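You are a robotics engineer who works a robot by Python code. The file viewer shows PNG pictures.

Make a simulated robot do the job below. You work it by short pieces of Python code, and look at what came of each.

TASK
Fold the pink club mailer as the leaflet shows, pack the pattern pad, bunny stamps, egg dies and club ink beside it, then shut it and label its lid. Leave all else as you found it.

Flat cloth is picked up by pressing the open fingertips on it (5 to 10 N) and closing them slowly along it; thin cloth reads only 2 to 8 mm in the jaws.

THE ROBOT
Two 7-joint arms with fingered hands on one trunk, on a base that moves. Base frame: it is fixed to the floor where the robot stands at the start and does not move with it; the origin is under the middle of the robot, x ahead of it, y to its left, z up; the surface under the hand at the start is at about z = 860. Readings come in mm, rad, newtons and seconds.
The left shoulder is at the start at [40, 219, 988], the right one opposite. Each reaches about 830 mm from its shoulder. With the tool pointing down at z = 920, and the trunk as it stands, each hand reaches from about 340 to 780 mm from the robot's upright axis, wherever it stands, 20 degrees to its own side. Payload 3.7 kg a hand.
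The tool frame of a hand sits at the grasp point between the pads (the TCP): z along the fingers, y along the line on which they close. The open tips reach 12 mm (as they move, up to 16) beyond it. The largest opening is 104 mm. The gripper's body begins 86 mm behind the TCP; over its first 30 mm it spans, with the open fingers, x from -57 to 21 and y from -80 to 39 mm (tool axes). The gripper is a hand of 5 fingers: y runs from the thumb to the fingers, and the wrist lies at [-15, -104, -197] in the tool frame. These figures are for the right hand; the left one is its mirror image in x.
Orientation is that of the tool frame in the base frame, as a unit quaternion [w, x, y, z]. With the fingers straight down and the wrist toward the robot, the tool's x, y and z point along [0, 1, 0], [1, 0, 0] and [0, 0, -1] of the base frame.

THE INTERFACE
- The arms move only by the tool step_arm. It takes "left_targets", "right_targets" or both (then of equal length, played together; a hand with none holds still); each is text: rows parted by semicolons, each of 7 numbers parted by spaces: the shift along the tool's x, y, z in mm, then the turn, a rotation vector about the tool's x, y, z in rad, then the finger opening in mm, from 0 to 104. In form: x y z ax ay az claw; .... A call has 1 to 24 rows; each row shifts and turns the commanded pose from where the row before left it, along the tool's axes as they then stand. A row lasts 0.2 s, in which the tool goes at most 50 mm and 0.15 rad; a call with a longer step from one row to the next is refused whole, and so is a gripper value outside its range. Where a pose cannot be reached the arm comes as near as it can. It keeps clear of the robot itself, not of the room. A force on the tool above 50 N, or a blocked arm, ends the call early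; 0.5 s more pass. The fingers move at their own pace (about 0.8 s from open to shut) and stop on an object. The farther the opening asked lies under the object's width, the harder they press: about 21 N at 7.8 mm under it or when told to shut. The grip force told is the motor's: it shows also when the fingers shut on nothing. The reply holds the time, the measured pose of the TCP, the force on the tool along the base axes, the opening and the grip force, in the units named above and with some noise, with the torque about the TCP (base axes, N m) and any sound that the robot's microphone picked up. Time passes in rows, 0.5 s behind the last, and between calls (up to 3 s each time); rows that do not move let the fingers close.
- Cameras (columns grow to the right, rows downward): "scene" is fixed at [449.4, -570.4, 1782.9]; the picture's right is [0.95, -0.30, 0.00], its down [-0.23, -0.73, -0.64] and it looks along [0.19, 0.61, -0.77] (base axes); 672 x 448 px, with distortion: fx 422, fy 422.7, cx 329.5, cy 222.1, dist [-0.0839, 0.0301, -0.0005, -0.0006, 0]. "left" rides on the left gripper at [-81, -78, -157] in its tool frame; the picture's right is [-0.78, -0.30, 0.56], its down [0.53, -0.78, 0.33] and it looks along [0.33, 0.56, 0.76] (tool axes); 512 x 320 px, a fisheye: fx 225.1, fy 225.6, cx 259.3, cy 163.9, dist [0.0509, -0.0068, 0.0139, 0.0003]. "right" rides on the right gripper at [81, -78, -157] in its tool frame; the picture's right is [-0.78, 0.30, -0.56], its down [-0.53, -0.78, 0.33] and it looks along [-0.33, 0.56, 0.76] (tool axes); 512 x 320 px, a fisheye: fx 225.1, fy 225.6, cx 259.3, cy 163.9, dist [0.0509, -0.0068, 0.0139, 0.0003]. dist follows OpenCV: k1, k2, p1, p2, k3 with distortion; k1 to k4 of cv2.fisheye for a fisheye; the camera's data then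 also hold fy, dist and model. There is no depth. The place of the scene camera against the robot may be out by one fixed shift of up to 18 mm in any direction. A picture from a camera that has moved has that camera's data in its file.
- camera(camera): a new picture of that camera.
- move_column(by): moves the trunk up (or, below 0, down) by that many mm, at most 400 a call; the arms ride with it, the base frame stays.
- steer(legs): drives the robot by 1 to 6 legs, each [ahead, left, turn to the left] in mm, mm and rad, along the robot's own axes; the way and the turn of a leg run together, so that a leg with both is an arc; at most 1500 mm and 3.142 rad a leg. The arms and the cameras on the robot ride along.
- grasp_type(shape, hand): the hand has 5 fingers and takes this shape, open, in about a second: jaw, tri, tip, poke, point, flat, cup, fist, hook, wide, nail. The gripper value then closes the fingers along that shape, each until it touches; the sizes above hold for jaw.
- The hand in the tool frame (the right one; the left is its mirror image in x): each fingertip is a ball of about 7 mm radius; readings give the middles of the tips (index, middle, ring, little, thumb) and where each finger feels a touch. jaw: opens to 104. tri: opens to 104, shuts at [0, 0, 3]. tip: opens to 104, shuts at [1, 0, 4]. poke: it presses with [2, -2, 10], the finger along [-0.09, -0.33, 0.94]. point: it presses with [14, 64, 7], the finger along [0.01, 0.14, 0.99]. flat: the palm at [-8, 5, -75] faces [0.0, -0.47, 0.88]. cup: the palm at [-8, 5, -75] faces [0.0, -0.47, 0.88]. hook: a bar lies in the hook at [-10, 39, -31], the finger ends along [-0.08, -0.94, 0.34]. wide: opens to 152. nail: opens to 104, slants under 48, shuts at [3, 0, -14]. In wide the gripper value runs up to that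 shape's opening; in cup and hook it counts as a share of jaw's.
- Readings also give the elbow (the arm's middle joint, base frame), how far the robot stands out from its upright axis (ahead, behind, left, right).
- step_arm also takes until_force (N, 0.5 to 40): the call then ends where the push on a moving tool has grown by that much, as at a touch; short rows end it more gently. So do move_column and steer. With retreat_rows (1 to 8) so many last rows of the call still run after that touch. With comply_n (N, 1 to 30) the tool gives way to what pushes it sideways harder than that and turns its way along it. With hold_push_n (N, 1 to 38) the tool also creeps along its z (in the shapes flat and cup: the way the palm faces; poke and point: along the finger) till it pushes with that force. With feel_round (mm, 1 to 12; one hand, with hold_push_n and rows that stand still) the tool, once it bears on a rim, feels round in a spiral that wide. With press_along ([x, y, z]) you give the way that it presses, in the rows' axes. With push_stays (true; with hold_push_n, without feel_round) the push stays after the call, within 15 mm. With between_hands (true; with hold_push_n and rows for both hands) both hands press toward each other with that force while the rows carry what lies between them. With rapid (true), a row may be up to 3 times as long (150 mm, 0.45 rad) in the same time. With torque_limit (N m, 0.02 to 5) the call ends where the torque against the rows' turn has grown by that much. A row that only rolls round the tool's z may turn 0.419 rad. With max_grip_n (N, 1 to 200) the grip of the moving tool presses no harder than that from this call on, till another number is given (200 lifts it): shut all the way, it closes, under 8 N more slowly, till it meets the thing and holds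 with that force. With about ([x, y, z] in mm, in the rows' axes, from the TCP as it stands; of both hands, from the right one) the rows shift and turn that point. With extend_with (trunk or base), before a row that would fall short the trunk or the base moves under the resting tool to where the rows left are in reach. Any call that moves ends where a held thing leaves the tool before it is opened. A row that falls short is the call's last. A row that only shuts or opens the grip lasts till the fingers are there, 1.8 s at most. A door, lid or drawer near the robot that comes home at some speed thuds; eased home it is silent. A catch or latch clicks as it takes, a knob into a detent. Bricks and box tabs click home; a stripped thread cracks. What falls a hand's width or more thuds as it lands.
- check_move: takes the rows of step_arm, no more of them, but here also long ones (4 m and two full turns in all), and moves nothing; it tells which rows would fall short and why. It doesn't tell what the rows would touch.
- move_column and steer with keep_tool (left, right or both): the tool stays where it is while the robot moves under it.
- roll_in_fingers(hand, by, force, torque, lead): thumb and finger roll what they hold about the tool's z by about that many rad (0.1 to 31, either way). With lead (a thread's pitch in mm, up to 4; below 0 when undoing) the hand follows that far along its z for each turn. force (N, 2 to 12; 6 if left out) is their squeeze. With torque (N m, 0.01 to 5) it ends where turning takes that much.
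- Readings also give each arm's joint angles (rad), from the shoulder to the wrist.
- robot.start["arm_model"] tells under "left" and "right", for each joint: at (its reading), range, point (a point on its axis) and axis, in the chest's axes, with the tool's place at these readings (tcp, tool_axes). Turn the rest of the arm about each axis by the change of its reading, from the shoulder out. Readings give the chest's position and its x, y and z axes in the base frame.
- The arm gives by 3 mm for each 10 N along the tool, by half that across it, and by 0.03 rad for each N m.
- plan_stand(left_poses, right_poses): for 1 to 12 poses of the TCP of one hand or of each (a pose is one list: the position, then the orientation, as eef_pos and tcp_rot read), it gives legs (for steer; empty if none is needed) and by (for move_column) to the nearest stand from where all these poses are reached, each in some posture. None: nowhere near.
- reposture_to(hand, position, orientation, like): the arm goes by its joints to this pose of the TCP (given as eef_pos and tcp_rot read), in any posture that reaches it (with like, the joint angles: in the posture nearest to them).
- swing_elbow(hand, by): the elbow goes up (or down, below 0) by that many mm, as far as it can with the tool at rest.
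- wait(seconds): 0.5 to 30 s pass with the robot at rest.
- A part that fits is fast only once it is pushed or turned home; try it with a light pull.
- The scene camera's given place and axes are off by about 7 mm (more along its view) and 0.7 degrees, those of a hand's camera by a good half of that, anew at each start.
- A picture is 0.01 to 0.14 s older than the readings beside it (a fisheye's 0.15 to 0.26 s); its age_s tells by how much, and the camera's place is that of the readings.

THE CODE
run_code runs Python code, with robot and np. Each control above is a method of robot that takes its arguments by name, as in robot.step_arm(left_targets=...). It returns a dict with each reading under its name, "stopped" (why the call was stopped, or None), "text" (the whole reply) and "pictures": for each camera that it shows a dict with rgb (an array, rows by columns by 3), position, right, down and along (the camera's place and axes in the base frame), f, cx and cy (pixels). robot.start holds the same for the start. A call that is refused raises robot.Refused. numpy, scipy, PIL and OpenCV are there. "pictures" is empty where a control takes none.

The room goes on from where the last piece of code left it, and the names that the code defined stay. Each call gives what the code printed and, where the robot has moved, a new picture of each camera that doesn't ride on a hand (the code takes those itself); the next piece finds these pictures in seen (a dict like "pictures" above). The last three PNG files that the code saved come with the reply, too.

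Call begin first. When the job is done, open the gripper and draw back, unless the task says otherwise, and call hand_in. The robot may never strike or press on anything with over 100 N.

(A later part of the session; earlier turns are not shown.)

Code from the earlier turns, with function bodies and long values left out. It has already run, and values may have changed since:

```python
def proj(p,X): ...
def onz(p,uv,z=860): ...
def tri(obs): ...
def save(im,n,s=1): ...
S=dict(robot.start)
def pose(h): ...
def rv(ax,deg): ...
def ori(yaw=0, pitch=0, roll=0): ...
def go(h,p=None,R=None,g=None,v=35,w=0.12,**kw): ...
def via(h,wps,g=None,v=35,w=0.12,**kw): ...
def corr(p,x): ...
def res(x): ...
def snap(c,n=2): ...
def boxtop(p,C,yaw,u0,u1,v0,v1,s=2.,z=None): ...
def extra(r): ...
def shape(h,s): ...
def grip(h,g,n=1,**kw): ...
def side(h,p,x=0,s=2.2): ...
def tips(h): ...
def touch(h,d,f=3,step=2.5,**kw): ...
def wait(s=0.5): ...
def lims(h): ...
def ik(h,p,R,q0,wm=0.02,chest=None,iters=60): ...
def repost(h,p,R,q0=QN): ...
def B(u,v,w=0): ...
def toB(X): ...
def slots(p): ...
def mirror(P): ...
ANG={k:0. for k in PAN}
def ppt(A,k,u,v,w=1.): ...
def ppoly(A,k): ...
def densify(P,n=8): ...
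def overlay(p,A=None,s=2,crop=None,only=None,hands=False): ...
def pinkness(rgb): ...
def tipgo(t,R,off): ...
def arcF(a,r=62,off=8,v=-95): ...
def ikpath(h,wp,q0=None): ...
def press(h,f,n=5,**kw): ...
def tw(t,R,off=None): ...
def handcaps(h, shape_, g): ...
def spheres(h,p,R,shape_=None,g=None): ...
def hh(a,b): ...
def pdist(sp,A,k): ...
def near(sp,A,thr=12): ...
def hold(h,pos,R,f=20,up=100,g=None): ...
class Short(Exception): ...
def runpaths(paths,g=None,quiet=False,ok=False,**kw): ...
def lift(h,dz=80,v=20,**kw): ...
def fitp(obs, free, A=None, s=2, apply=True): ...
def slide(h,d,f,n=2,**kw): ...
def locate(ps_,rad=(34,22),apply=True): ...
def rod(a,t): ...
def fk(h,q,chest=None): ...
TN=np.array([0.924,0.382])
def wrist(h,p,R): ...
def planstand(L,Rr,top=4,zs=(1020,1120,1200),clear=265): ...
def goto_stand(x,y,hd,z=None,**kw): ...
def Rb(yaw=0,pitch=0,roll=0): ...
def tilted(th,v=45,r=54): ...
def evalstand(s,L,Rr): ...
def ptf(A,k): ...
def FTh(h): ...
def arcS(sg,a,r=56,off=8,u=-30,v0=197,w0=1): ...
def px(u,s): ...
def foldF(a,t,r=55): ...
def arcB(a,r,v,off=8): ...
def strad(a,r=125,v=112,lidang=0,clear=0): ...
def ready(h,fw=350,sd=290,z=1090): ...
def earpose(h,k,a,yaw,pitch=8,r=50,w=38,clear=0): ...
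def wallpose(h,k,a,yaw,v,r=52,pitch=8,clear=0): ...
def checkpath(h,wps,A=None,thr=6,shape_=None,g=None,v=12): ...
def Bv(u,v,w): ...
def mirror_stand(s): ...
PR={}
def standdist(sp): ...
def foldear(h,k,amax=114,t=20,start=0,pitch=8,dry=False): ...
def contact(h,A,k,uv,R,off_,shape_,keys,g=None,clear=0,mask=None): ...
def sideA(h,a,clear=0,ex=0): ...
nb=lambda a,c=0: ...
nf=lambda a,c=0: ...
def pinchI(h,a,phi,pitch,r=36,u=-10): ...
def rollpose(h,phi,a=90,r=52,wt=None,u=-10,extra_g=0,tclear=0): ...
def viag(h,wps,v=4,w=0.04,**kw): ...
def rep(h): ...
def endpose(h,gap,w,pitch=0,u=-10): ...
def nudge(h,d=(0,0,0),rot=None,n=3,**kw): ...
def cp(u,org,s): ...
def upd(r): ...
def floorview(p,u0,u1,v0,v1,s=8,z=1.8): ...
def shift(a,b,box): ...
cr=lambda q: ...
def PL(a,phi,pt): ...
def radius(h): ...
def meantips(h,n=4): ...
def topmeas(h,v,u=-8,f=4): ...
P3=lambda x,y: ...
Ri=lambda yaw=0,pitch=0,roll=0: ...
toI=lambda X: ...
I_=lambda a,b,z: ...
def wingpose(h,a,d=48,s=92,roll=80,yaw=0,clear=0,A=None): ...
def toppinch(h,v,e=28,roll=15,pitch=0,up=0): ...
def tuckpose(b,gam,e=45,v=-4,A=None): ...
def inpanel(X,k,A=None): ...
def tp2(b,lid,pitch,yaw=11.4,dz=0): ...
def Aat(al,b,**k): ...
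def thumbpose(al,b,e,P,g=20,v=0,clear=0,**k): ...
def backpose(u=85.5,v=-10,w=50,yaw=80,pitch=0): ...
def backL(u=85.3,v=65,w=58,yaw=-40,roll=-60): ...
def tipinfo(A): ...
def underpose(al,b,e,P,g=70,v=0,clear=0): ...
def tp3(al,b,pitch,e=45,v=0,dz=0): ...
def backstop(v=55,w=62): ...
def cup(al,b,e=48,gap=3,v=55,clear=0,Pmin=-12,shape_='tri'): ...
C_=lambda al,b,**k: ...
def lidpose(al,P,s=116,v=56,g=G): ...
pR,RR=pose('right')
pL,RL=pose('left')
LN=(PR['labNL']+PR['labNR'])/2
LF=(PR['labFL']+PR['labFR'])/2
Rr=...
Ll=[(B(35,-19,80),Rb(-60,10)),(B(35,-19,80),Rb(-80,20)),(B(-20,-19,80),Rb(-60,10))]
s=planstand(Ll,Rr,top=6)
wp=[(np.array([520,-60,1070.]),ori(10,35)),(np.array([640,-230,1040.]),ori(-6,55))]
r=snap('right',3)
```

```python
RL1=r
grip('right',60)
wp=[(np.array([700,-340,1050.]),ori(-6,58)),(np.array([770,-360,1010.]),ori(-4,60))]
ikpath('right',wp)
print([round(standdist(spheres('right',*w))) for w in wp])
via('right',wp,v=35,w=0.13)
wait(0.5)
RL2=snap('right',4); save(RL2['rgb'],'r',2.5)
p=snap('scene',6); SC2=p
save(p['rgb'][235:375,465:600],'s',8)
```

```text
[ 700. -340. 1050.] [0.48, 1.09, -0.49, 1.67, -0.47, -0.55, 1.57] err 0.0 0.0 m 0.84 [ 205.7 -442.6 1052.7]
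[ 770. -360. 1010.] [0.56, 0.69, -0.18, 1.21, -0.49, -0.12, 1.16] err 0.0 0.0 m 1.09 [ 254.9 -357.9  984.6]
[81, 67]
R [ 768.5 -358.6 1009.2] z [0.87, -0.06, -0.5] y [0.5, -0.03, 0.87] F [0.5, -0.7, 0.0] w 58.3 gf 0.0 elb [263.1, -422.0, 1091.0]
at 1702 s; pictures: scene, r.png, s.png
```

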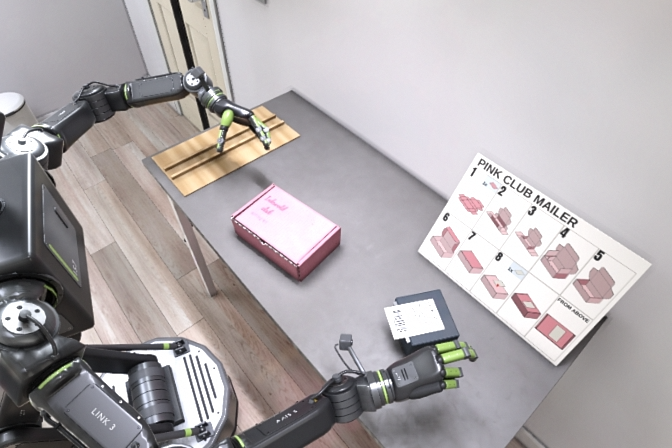

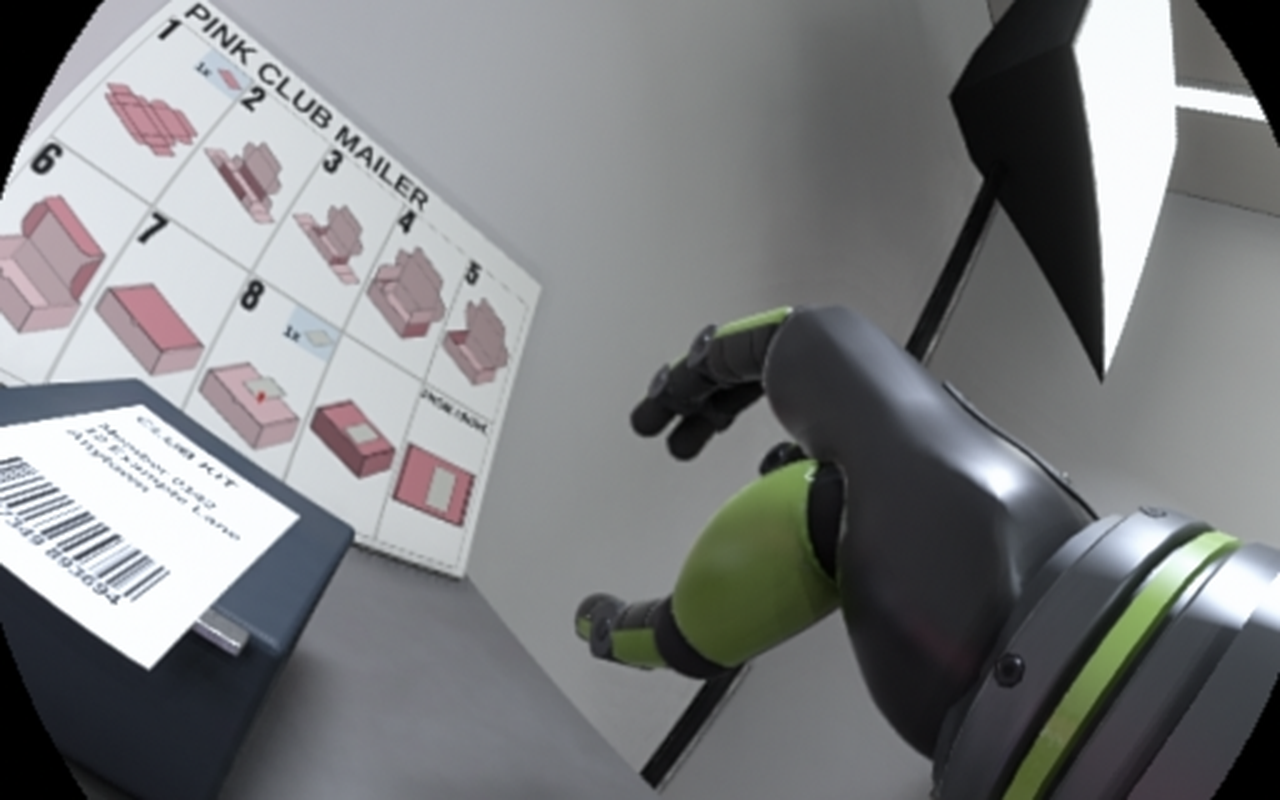

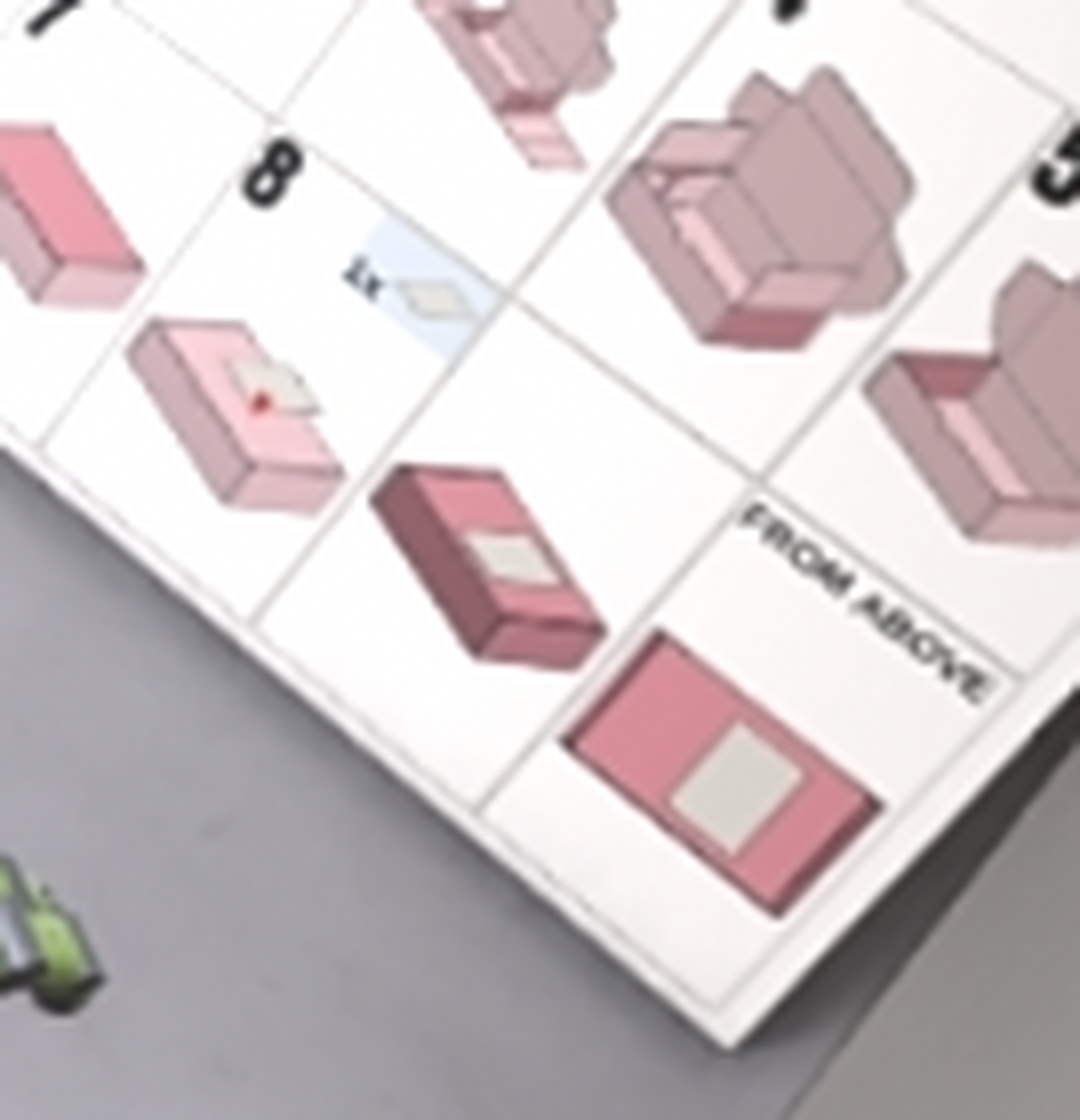

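```python
import cv2
src=np.float32([[659,630],[885,803],[780,917],[560,741]]);dst=np.float32([[79,121],[79,-121],[-79,-121],[-79,121]])
H=cv2.getPerspectiveTransform(src,dst)
lab=cv2.perspectiveTransform(np.float32([[[741,717],[807,772],[737,858],[668,803]]]),H)[0]
print(lab.round(1),lab.mean(0))
# rectified view
dst2=np.float32([[200,200],[200+242*3,200],[200+242*3,200+158*3],[200,200+158*3]])
src0=(src+0.5)/8-0.5+[465,235]
H2=cv2.getPerspectiveTransform(np.float32(src0),dst2)
save(cv2.warpPerspective(np.ascontiguousarray(SC2['rgb']).astype(np.uint8),H2,(1130,880),flags=cv2.INTER_CUBIC),'s',1)
def P25(x,y): return ((x+0.5)/2.5-0.5,(y+0.5)/2.5-0.5)
for n,a,b in [('FL',(394,502),(146,404)),('FR',(495,559),(299,518)),('NR',(507,660),(149,669)),('barR',(521,647),(243,650)),('topFL',(374,479),(139,380)),('topFR',(519,564),(354,528))]:
    print(n,tri([(RL1,P25(*a)),(RL2,P25(*b))]))
save(RL1['rgb'][180:300,100:230],'r',8)
```

```text
[[ 59.   17. ]
 [ 55.6 -55.9]
 [-59.  -61.2]
 [-58.9  13.9]] [ -0.8 -21.6]
FL (array([ 822.1, -188.5,  934.7]), [array([ 0.3, -0.5]), array([-0.5,  0.8])])
FR (array([ 812.9, -263.9,  934.5]), [array([-0.1,  0.2]), array([ 0.2, -0.3])])
NR (array([ 697.4, -252.3,  936.3]), [array([ 0. , -0.2]), array([-0.1,  0.5])])
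barR (array([ 721.7, -267.5,  933.1]), [array([ 0.1, -0.7]), array([-0.3,  1.5])])
topFL (array([ 845.5, -172.6,  932.8]), [array([ 0.3, -0.4]), array([-0.5,  0.6])])
topFR (array([ 824. , -285. ,  936.4]), [array([ 0.3, -0.6]), array([-0.6,  1. ])])
at 1702 s; pictures: s.png, r.png
```

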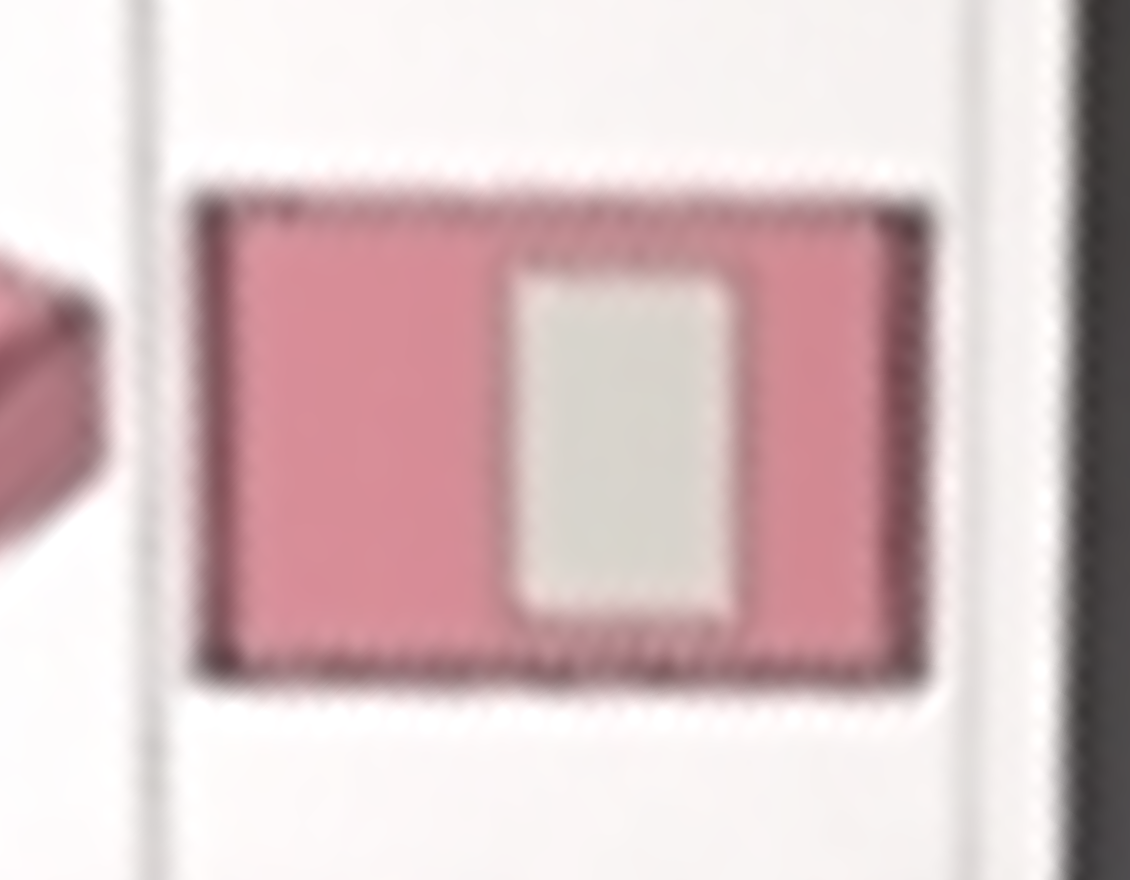

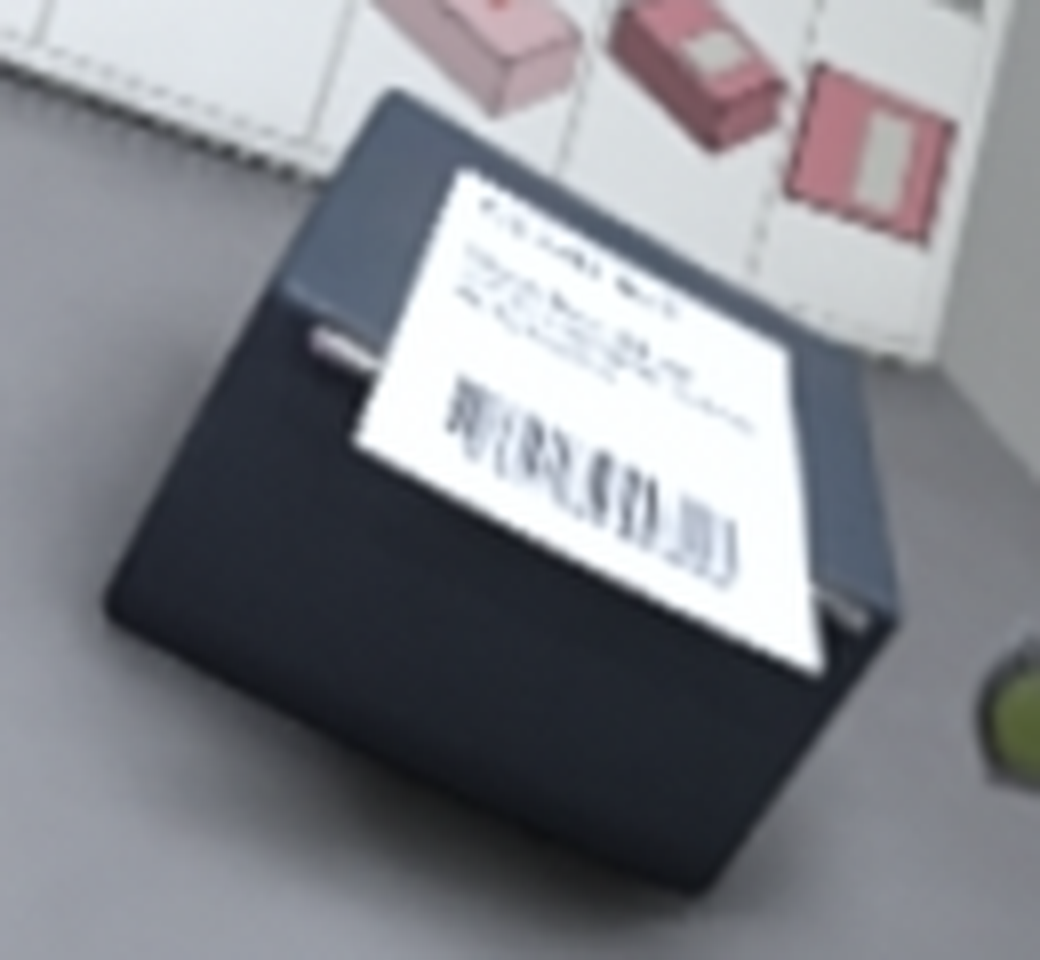

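```python
LY=-6.2
LD=rv('z',LY)@np.array([1.,0,0]); LV=rv('z',LY)@np.array([0,1.,0])
LN=np.array([702,-214.6,936.])
RP=ori(LY,68)
def pinchpose(d,dz=0,R=RP): return (LN+LD*d+[0,0,dz]-3.5*R[:,2],R)
grip('right',28)
wp=[(np.array([680,-340,1020.]),ori(-6,60)),(np.array([650,-215,1000.]),ori(LY,64)),pinchpose(-35,10)]
ikpath('right',wp+[pinchpose(13)])
for w in wp+[pinchpose(13)]:
    sp=spheres('right',*w); print(round(standdist(sp)), near(sp,ANG))
via('right',wp,v=30,w=0.12)
wait(0.5)
print(S['right_fingertips'],S['right_elbow'] if 'right_elbow' in S else '')
RL3=snap('right',4); save(RL3['rgb'],'r',2.5)
p=snap('scene',4); save(p['rgb'][260:390,290:480],'s',6)
```

```text
[ 680. -340. 1020.] [0.33, 1.07, -0.43, 1.7, -0.69, -0.57, 1.75] err 0.0 0.0 m 0.81 [ 186.1 -445.2 1035.4]
[ 650. -215. 1000.] [0.21, 0.59, -0.27, 1.87, -0.86, -0.64, 1.34] err 0.0 0.0 m 0.64 [ 176.6 -343.6  924.3]
[ 664.  -210.5  947.3] [0.21, 0.55, -0.36, 1.65, -1.33, -0.61, 1.8] err 0.0 0.0 m 0.86 [ 177.7 -329.5  916.5]
[ 711.7 -215.7  937.3] [0.4, 0.58, -0.52, 1.42, -1.37, -0.65, 1.99] err 0.0 0.0 m 0.98 [ 224.2 -329.9  938.6]
71  | low 119
58  | low 83
24  | low 15
-8  | low 5
R [ 667.6 -211.8  949.4] z [0.92, -0.1, -0.38] y [0.38, -0.04, 0.93] F [0.5, 0.6, 0.1] w 26.6 gf 0.1 elb [256.8, -401.4, 1038.7]
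[[9.3, 20.5, 4.3], [-8.9, 21.3, 4.0], [-25.4, -6.5, -56.2], [-37.0, -8.3, -62.3], [0.1, -21.8, 2.4]] [256.5, -402.5, 1039.1]
at 1711 s; pictures: scene, r.png, s.png
```

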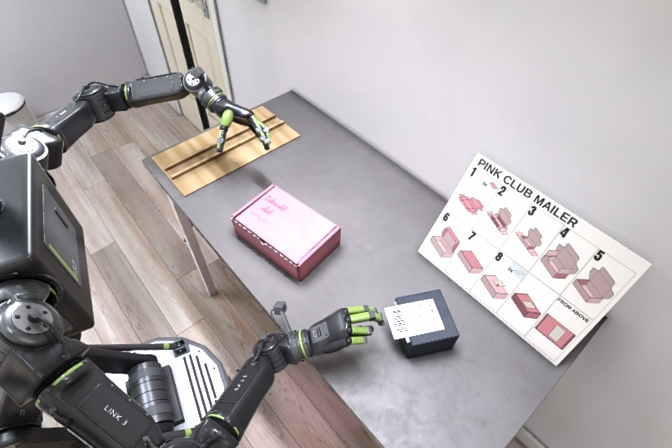

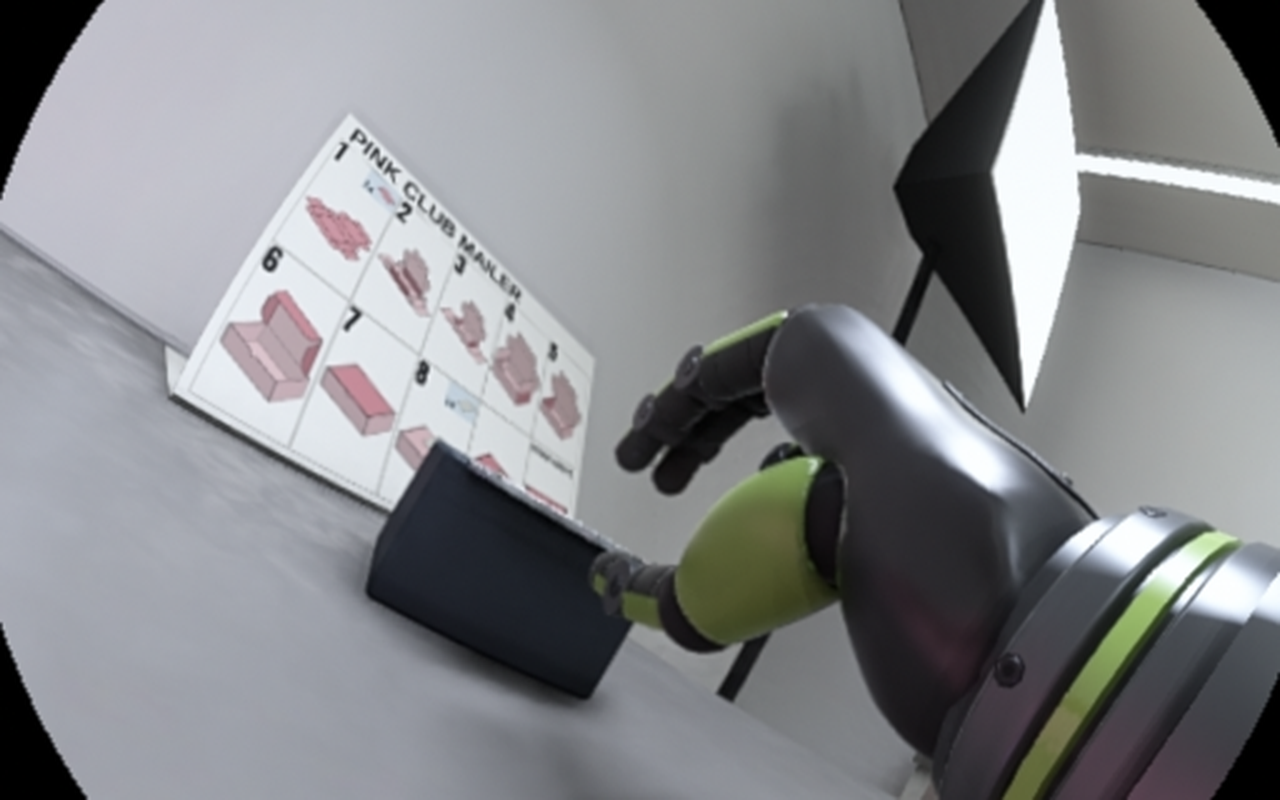

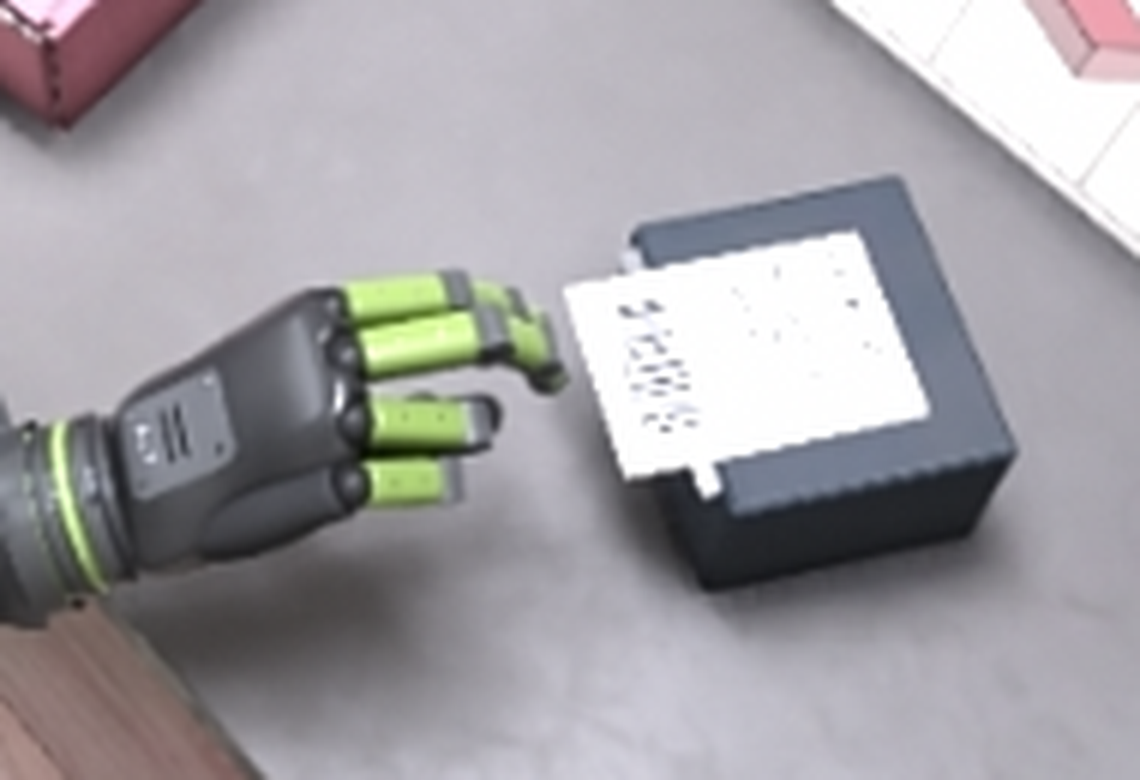

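```python
def PC(x,y,o,s): return ((x+0.5)/s-0.5+o[0],(y+0.5)/s-0.5+o[1])
print(RL3['position'])
for n,a in [('NL',(564,288)),('NR',(626,480)),('FL',(858,230)),('FR',(930,416)),('barL',(620,252)),('barR',(702,500))]:
    print(n,onz(p,PC(*a,(290,260),6),936))
print('NL',onz(RL1,PC(353,441,(100,180),8),936),'NR',onz(RL1,PC(826,674,(100,180),8),936),'FL',onz(RL1,PC(460,170,(100,180),8),936),'FR',onz(RL1,PC(787,352,(100,180),8),936))
T=tips('right'); print(T, (proj(p,T)-[290,260]+0.5)*6)
RP=ori(LY,66)
for w in [pinchpose(-20,0,RP),pinchpose(12,0,RP)]:
    sp=spheres('right',*w); i=np.argmin(sp[0][:,2]-sp[1]); print(near(sp,ANG),sp[0][i],sp[1][i],TN@sp[0][i][:2])
via('right',[pinchpose(-30,1,RP),pinchpose(-14,0,RP)],v=12,w=0.1)
wait(0.5)
RL4=snap('right',4); save(RL4['rgb'][120:300,150:330],'r',6)
rep('right'); print(tips('right'))
```

```text
[ 502.3 -112.5  937.6]
NL [[ 706.1 -177.3  936. ]]
NR [[ 698.5 -254.3  936. ]]
FL [[ 821.2 -188.4  936. ]]
FR [[ 812.2 -265.4  936. ]]
barL [[ 731.7 -169.7  936. ]]
barR [[ 721.  -269.4  936. ]]
NL [[ 703.9 -175.8  936. ]] NR [[ 697.5 -253.   936. ]] FL [[ 814.6 -187.3  936. ]] FR [[ 809.6 -263.2  936. ]]
[[ 679.9 -203.8  966.5]
 [ 677.9 -221.8  967.4]
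 [ 610.3 -231.1  964.5]
 [ 602.8 -241.9  965.2]
 [ 661.2 -211.1  928.1]] [[532.6 330.2]
 [546.7 375.2]
 [371.  457.3]
 [360.6 491.2]
 [481.5 412.3]]
 | low 13 [ 456.3 -203.   922.5] 48.0 344.1199512086962
 | low 13 [ 488.2 -206.5  922.5] 48.0 372.19482278727924
R [ 683.4 -212.9  934.4] z [0.91, -0.1, -0.4] y [0.4, -0.04, 0.92] F [1.2, -0.6, 0.2] w 26.6 gf 0.1 elb [263.2, -390.8, 1037.0]
R [ 683.4 -213.1  934.4] z [0.91, -0.1, -0.4] y [0.4, -0.05, 0.92] F [-0.2, -0.2, -0.4] w 26.6 gf 0.0 elb [263.2, -390.8, 1037.0]
[[-56.4, -362.2, 90.0], [-67.5, -376.6, 90.8], [-130.1, -349.2, 89.5], [-76.9, -358.0, 52.0]] None
[[ 696.5 -205.2  951.5]
 [ 694.6 -223.3  952.3]
 [ 626.9 -232.4  951. ]
 [ 619.3 -243.2  951.8]
 [ 676.9 -212.2  913.5]]
at 1714 s; pictures: scene, r.png
```

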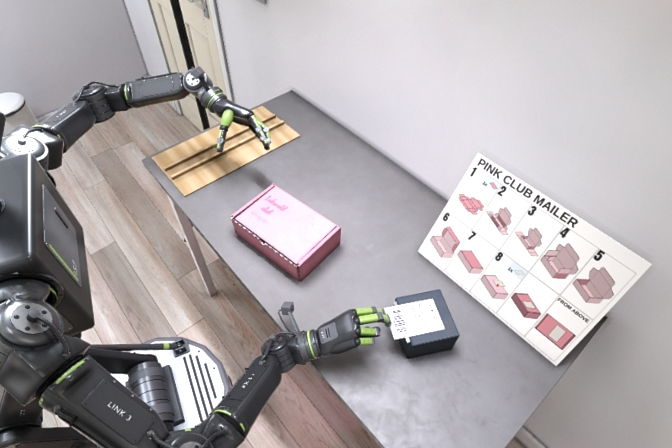

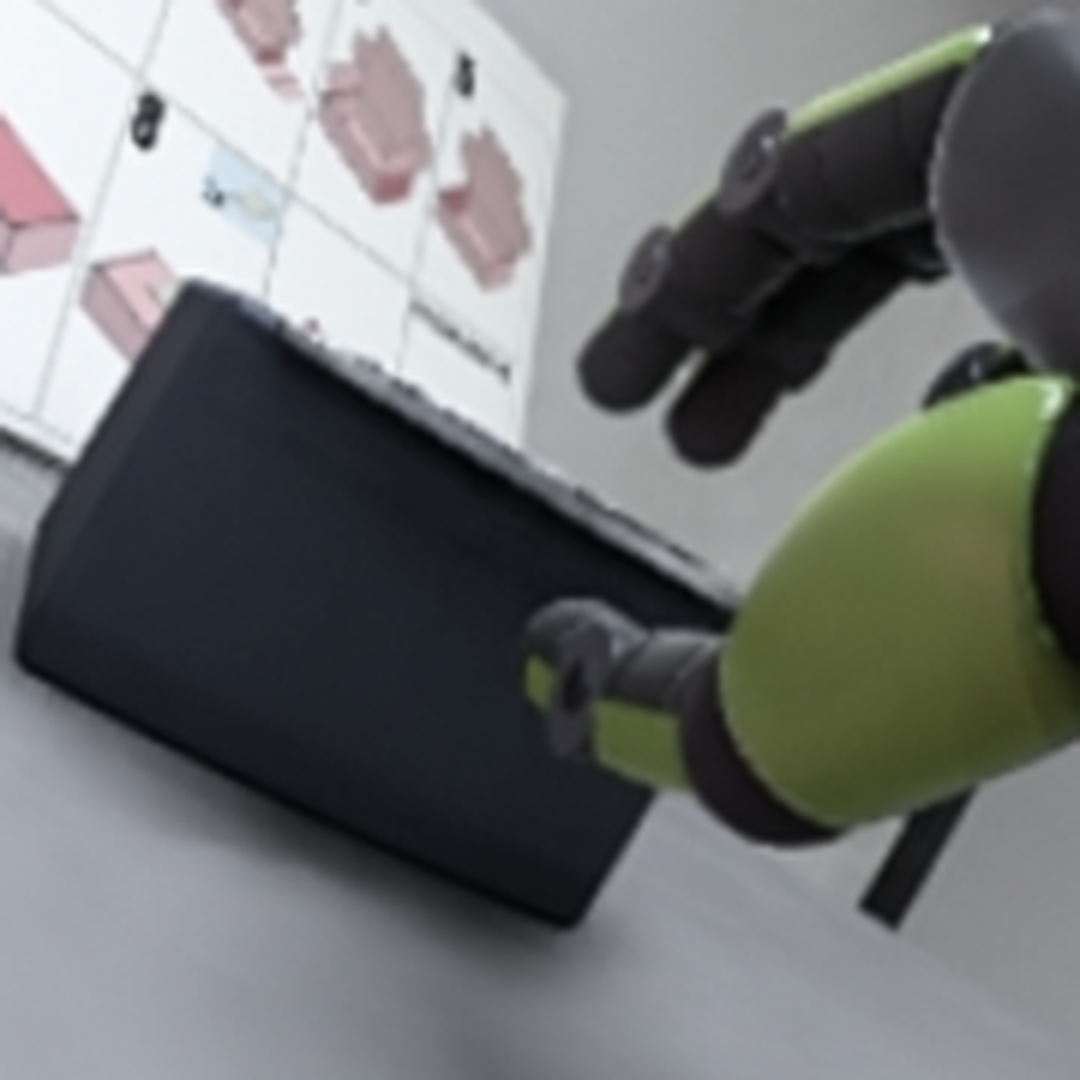

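```python
LN=np.array([701.6,-215.2,936.])
tp,_=pinchpose(12.5,0.5,RP)
go('right',tp+[0,0,2],RP,v=8,until_force=4)
wait(0.5); print(tp,pose('right')[0]); print(tips('right'))
RL4=snap('right',4); save(RL4['rgb'][120:300,150:330],'r',6)
p=snap('scene',4); save(p['rgb'][260:390,290:480],'s',6)
```

```text
R [ 710.6 -216.1  939.7] z [0.91, -0.1, -0.41] y [0.41, -0.05, 0.91] F [-0.6, 0.5, -0.6] w 26.6 gf 0.1 elb [278.0, -381.9, 1035.2]
[ 710.8 -216.2  937.9] [ 710.7 -216.3  939.7]
[[ 724.  -208.4  956.6]
 [ 722.  -226.5  957.5]
 [ 654.3 -235.6  956.9]
 [ 646.8 -246.4  957.7]
 [ 704.  -215.4  918.8]]
at 1720 s; pictures: scene, r.png, s.png
```

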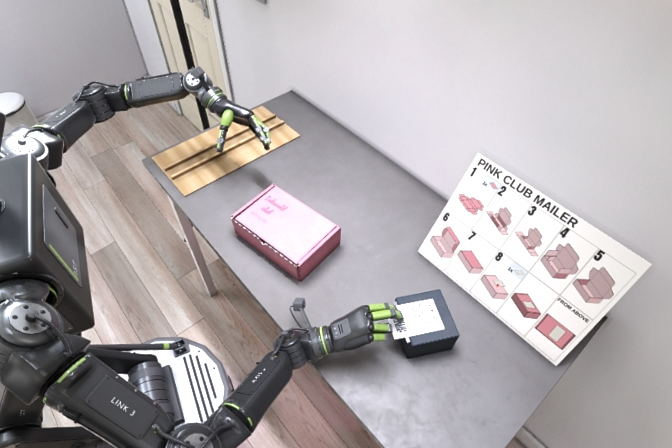

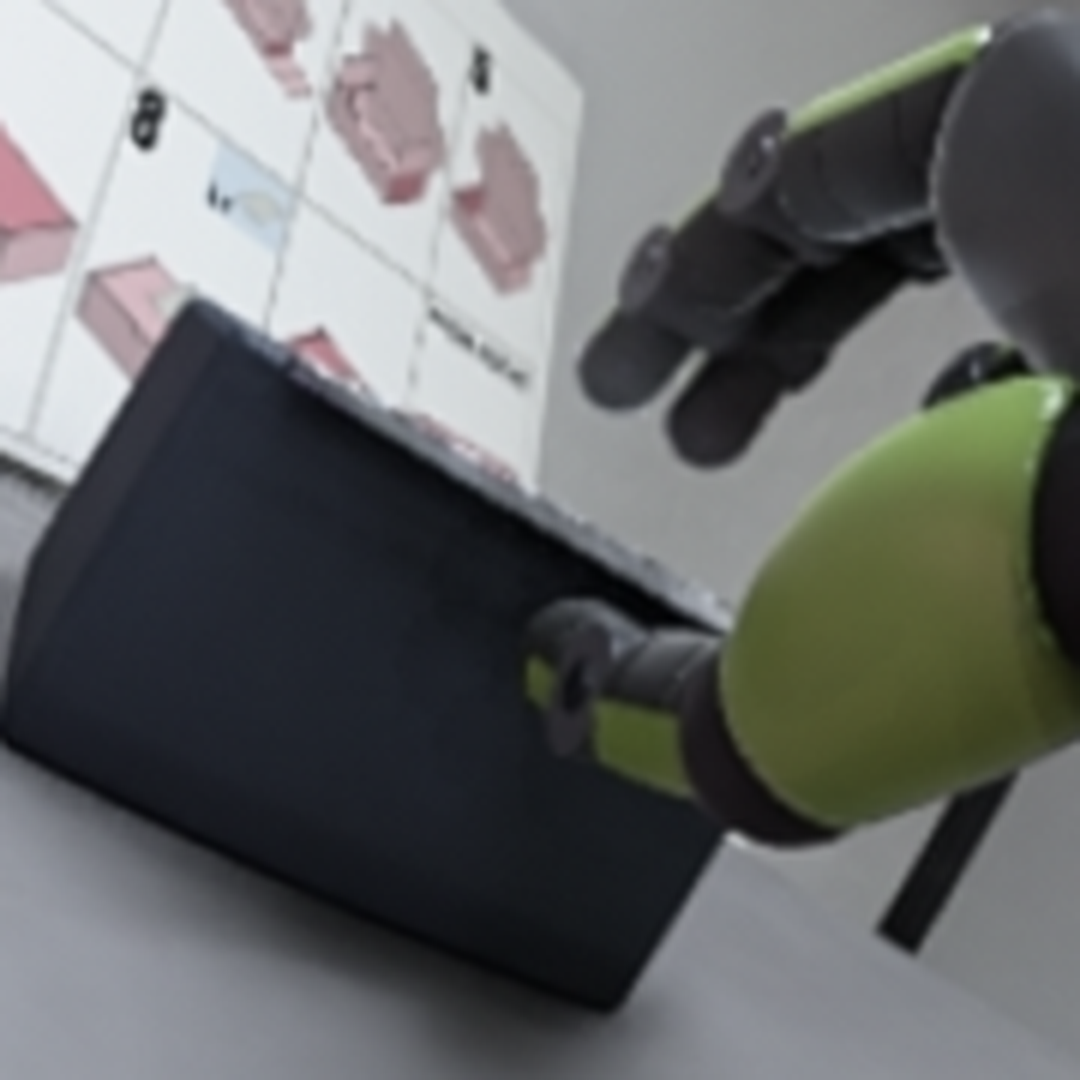

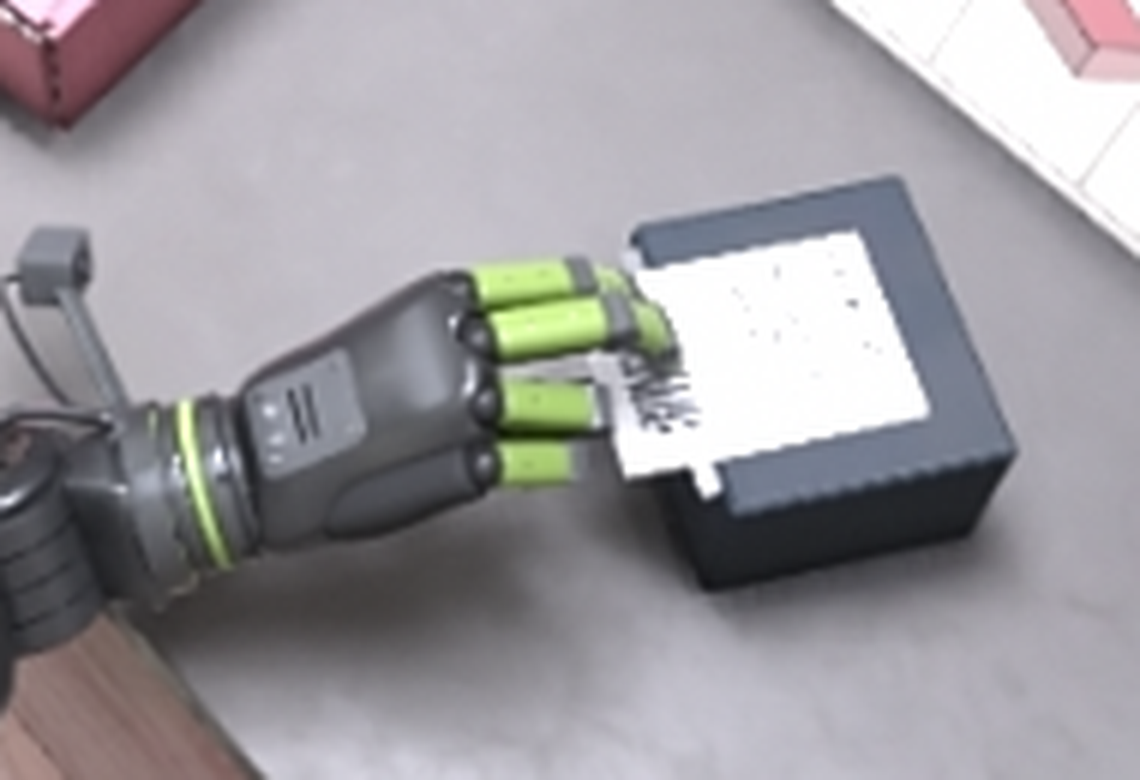

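```python
p0,R0=pose('right')
go('right',p0+LD*3+[0,0,-1],R0,v=6,until_force=4)
grip('right',12,2); print(tips('right'))
grip('right',0,3,max_grip_n=6); wait(0.5)
rep('right'); print(tips('right')); print(S['right_fingertips']); print([ (k,v) for k,v in S.items() if 'right' in k and ('touch' in k or 'force' in k)])
RL4=snap('right',4); save(RL4['rgb'][120:300,150:330],'r',6)
p=snap('scene',4); save(p['rgb'][260:390,290:480],'s',6)
```

```text
R [ 713.2 -216.6  939.7] z [0.91, -0.1, -0.41] y [0.41, -0.04, 0.91] F [-0.4, 0.4, -0.4] w 26.6 gf 0.1 elb [279.4, -379.5, 1037.4]
[[ 720.7 -208.8  946.5]
 [ 718.3 -226.4  947.5]
 [ 651.7 -234.2  959.2]
 [ 645.1 -244.4  960.9]
 [ 710.6 -215.1  932.6]]
R [ 712.8 -216.3  940. ] z [0.91, -0.1, -0.41] y [0.41, -0.05, 0.91] F [-0.3, 0.4, 0.7] w 0.0 gf 5.9 elb [277.9, -380.3, 1036.9]
[[-37.6, -377.1, 82.2], [-49.8, -390.2, 82.7], [-111.4, -363.2, 99.0], [-48.2, -380.2, 70.5]] [[9.0, 0.9, 6.4], [-8.8, 0.9, 5.0], None, None, [-0.1, -3.4, -2.4]]
[[ 720.4 -208.1  943.7]
 [ 716.7 -225.7  944.2]
 [ 650.2 -234.7  960.5]
 [ 642.9 -244.2  960.9]
 [ 713.  -216.3  932. ]]
[[9.0, 6.1, 4.5], [-8.9, 5.9, 2.8], [-25.3, -5.9, -63.3], [-35.6, -8.1, -69.1], [0.0, -7.2, 3.4]]
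[('right_contact_force', [-0.3, 0.4, 0.7]), ('right_grasp_force', 5.9), ('right_mean force', [-0.06, -0.01, 0.52]), ('right_touch', [[9.0, 0.9, 6.4], [-8.8, 0.9, 5.0], None, None, [-0.1, -3.4, -2.4]])]
at 1726 s; pictures: scene, r.png, s.png
```

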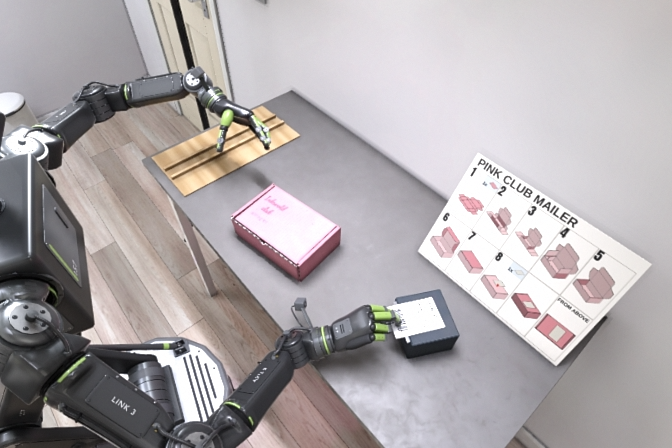

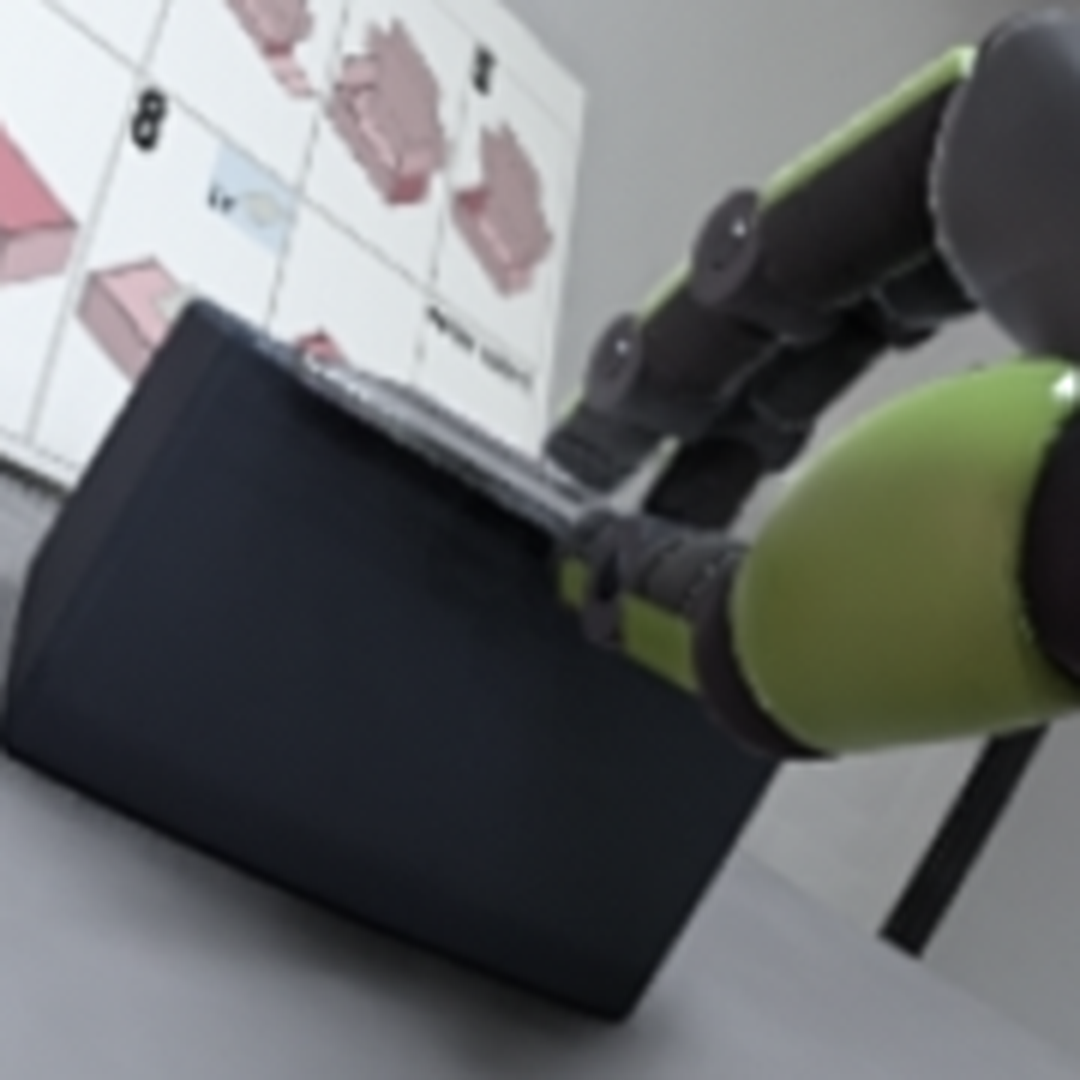

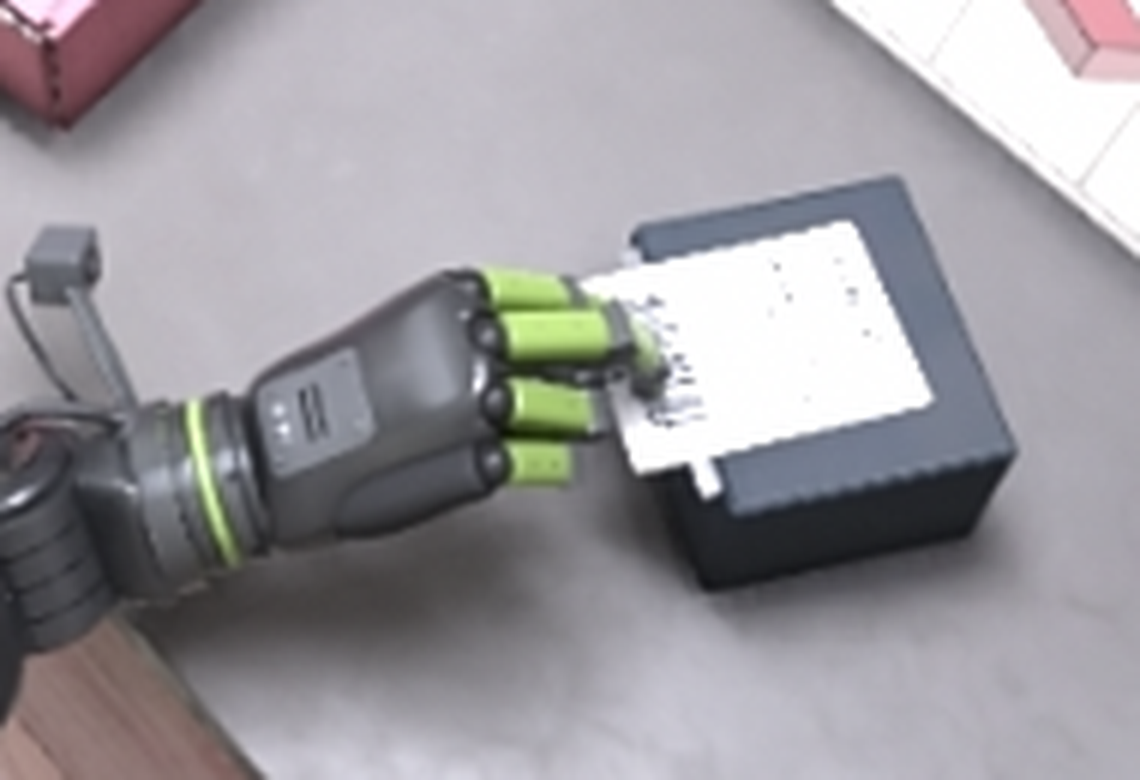

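```python
p0,R0=pose('right')
go('right',p0+[0,0,22],ori(LY,72),v=6,w=0.04,ok='lift')
wait(0.5)
print(S['right_fingertips'],S['right_touch'],S['right_mean force'])
RL4=snap('right',2); save(RL4['rgb'][120:300,150:330],'r',6)
p=snap('scene',2); save(p['rgb'][260:390,290:480],'s',6)
```

```text
R [ 713.7 -214.9  961.8] z [0.95, -0.09, -0.31] y [0.31, -0.03, 0.95] F [0.0, -0.9, 0.6] w 0.0 gf 5.9 elb [279.8, -379.8, 1037.7]
[[8.3, 5.3, 3.7], [-9.1, 6.2, 4.6], [-25.2, -4.5, -64.1], [-36.9, -5.5, -70.3], [-0.1, -5.0, 3.6]] [[8.3, -0.4, 4.0], [-9.5, -0.3, 4.4], None, None, [0.4, -1.7, 1.8]] [0.05, -0.07, -0.27]
at 1730 s; pictures: scene, r.png, s.png
```

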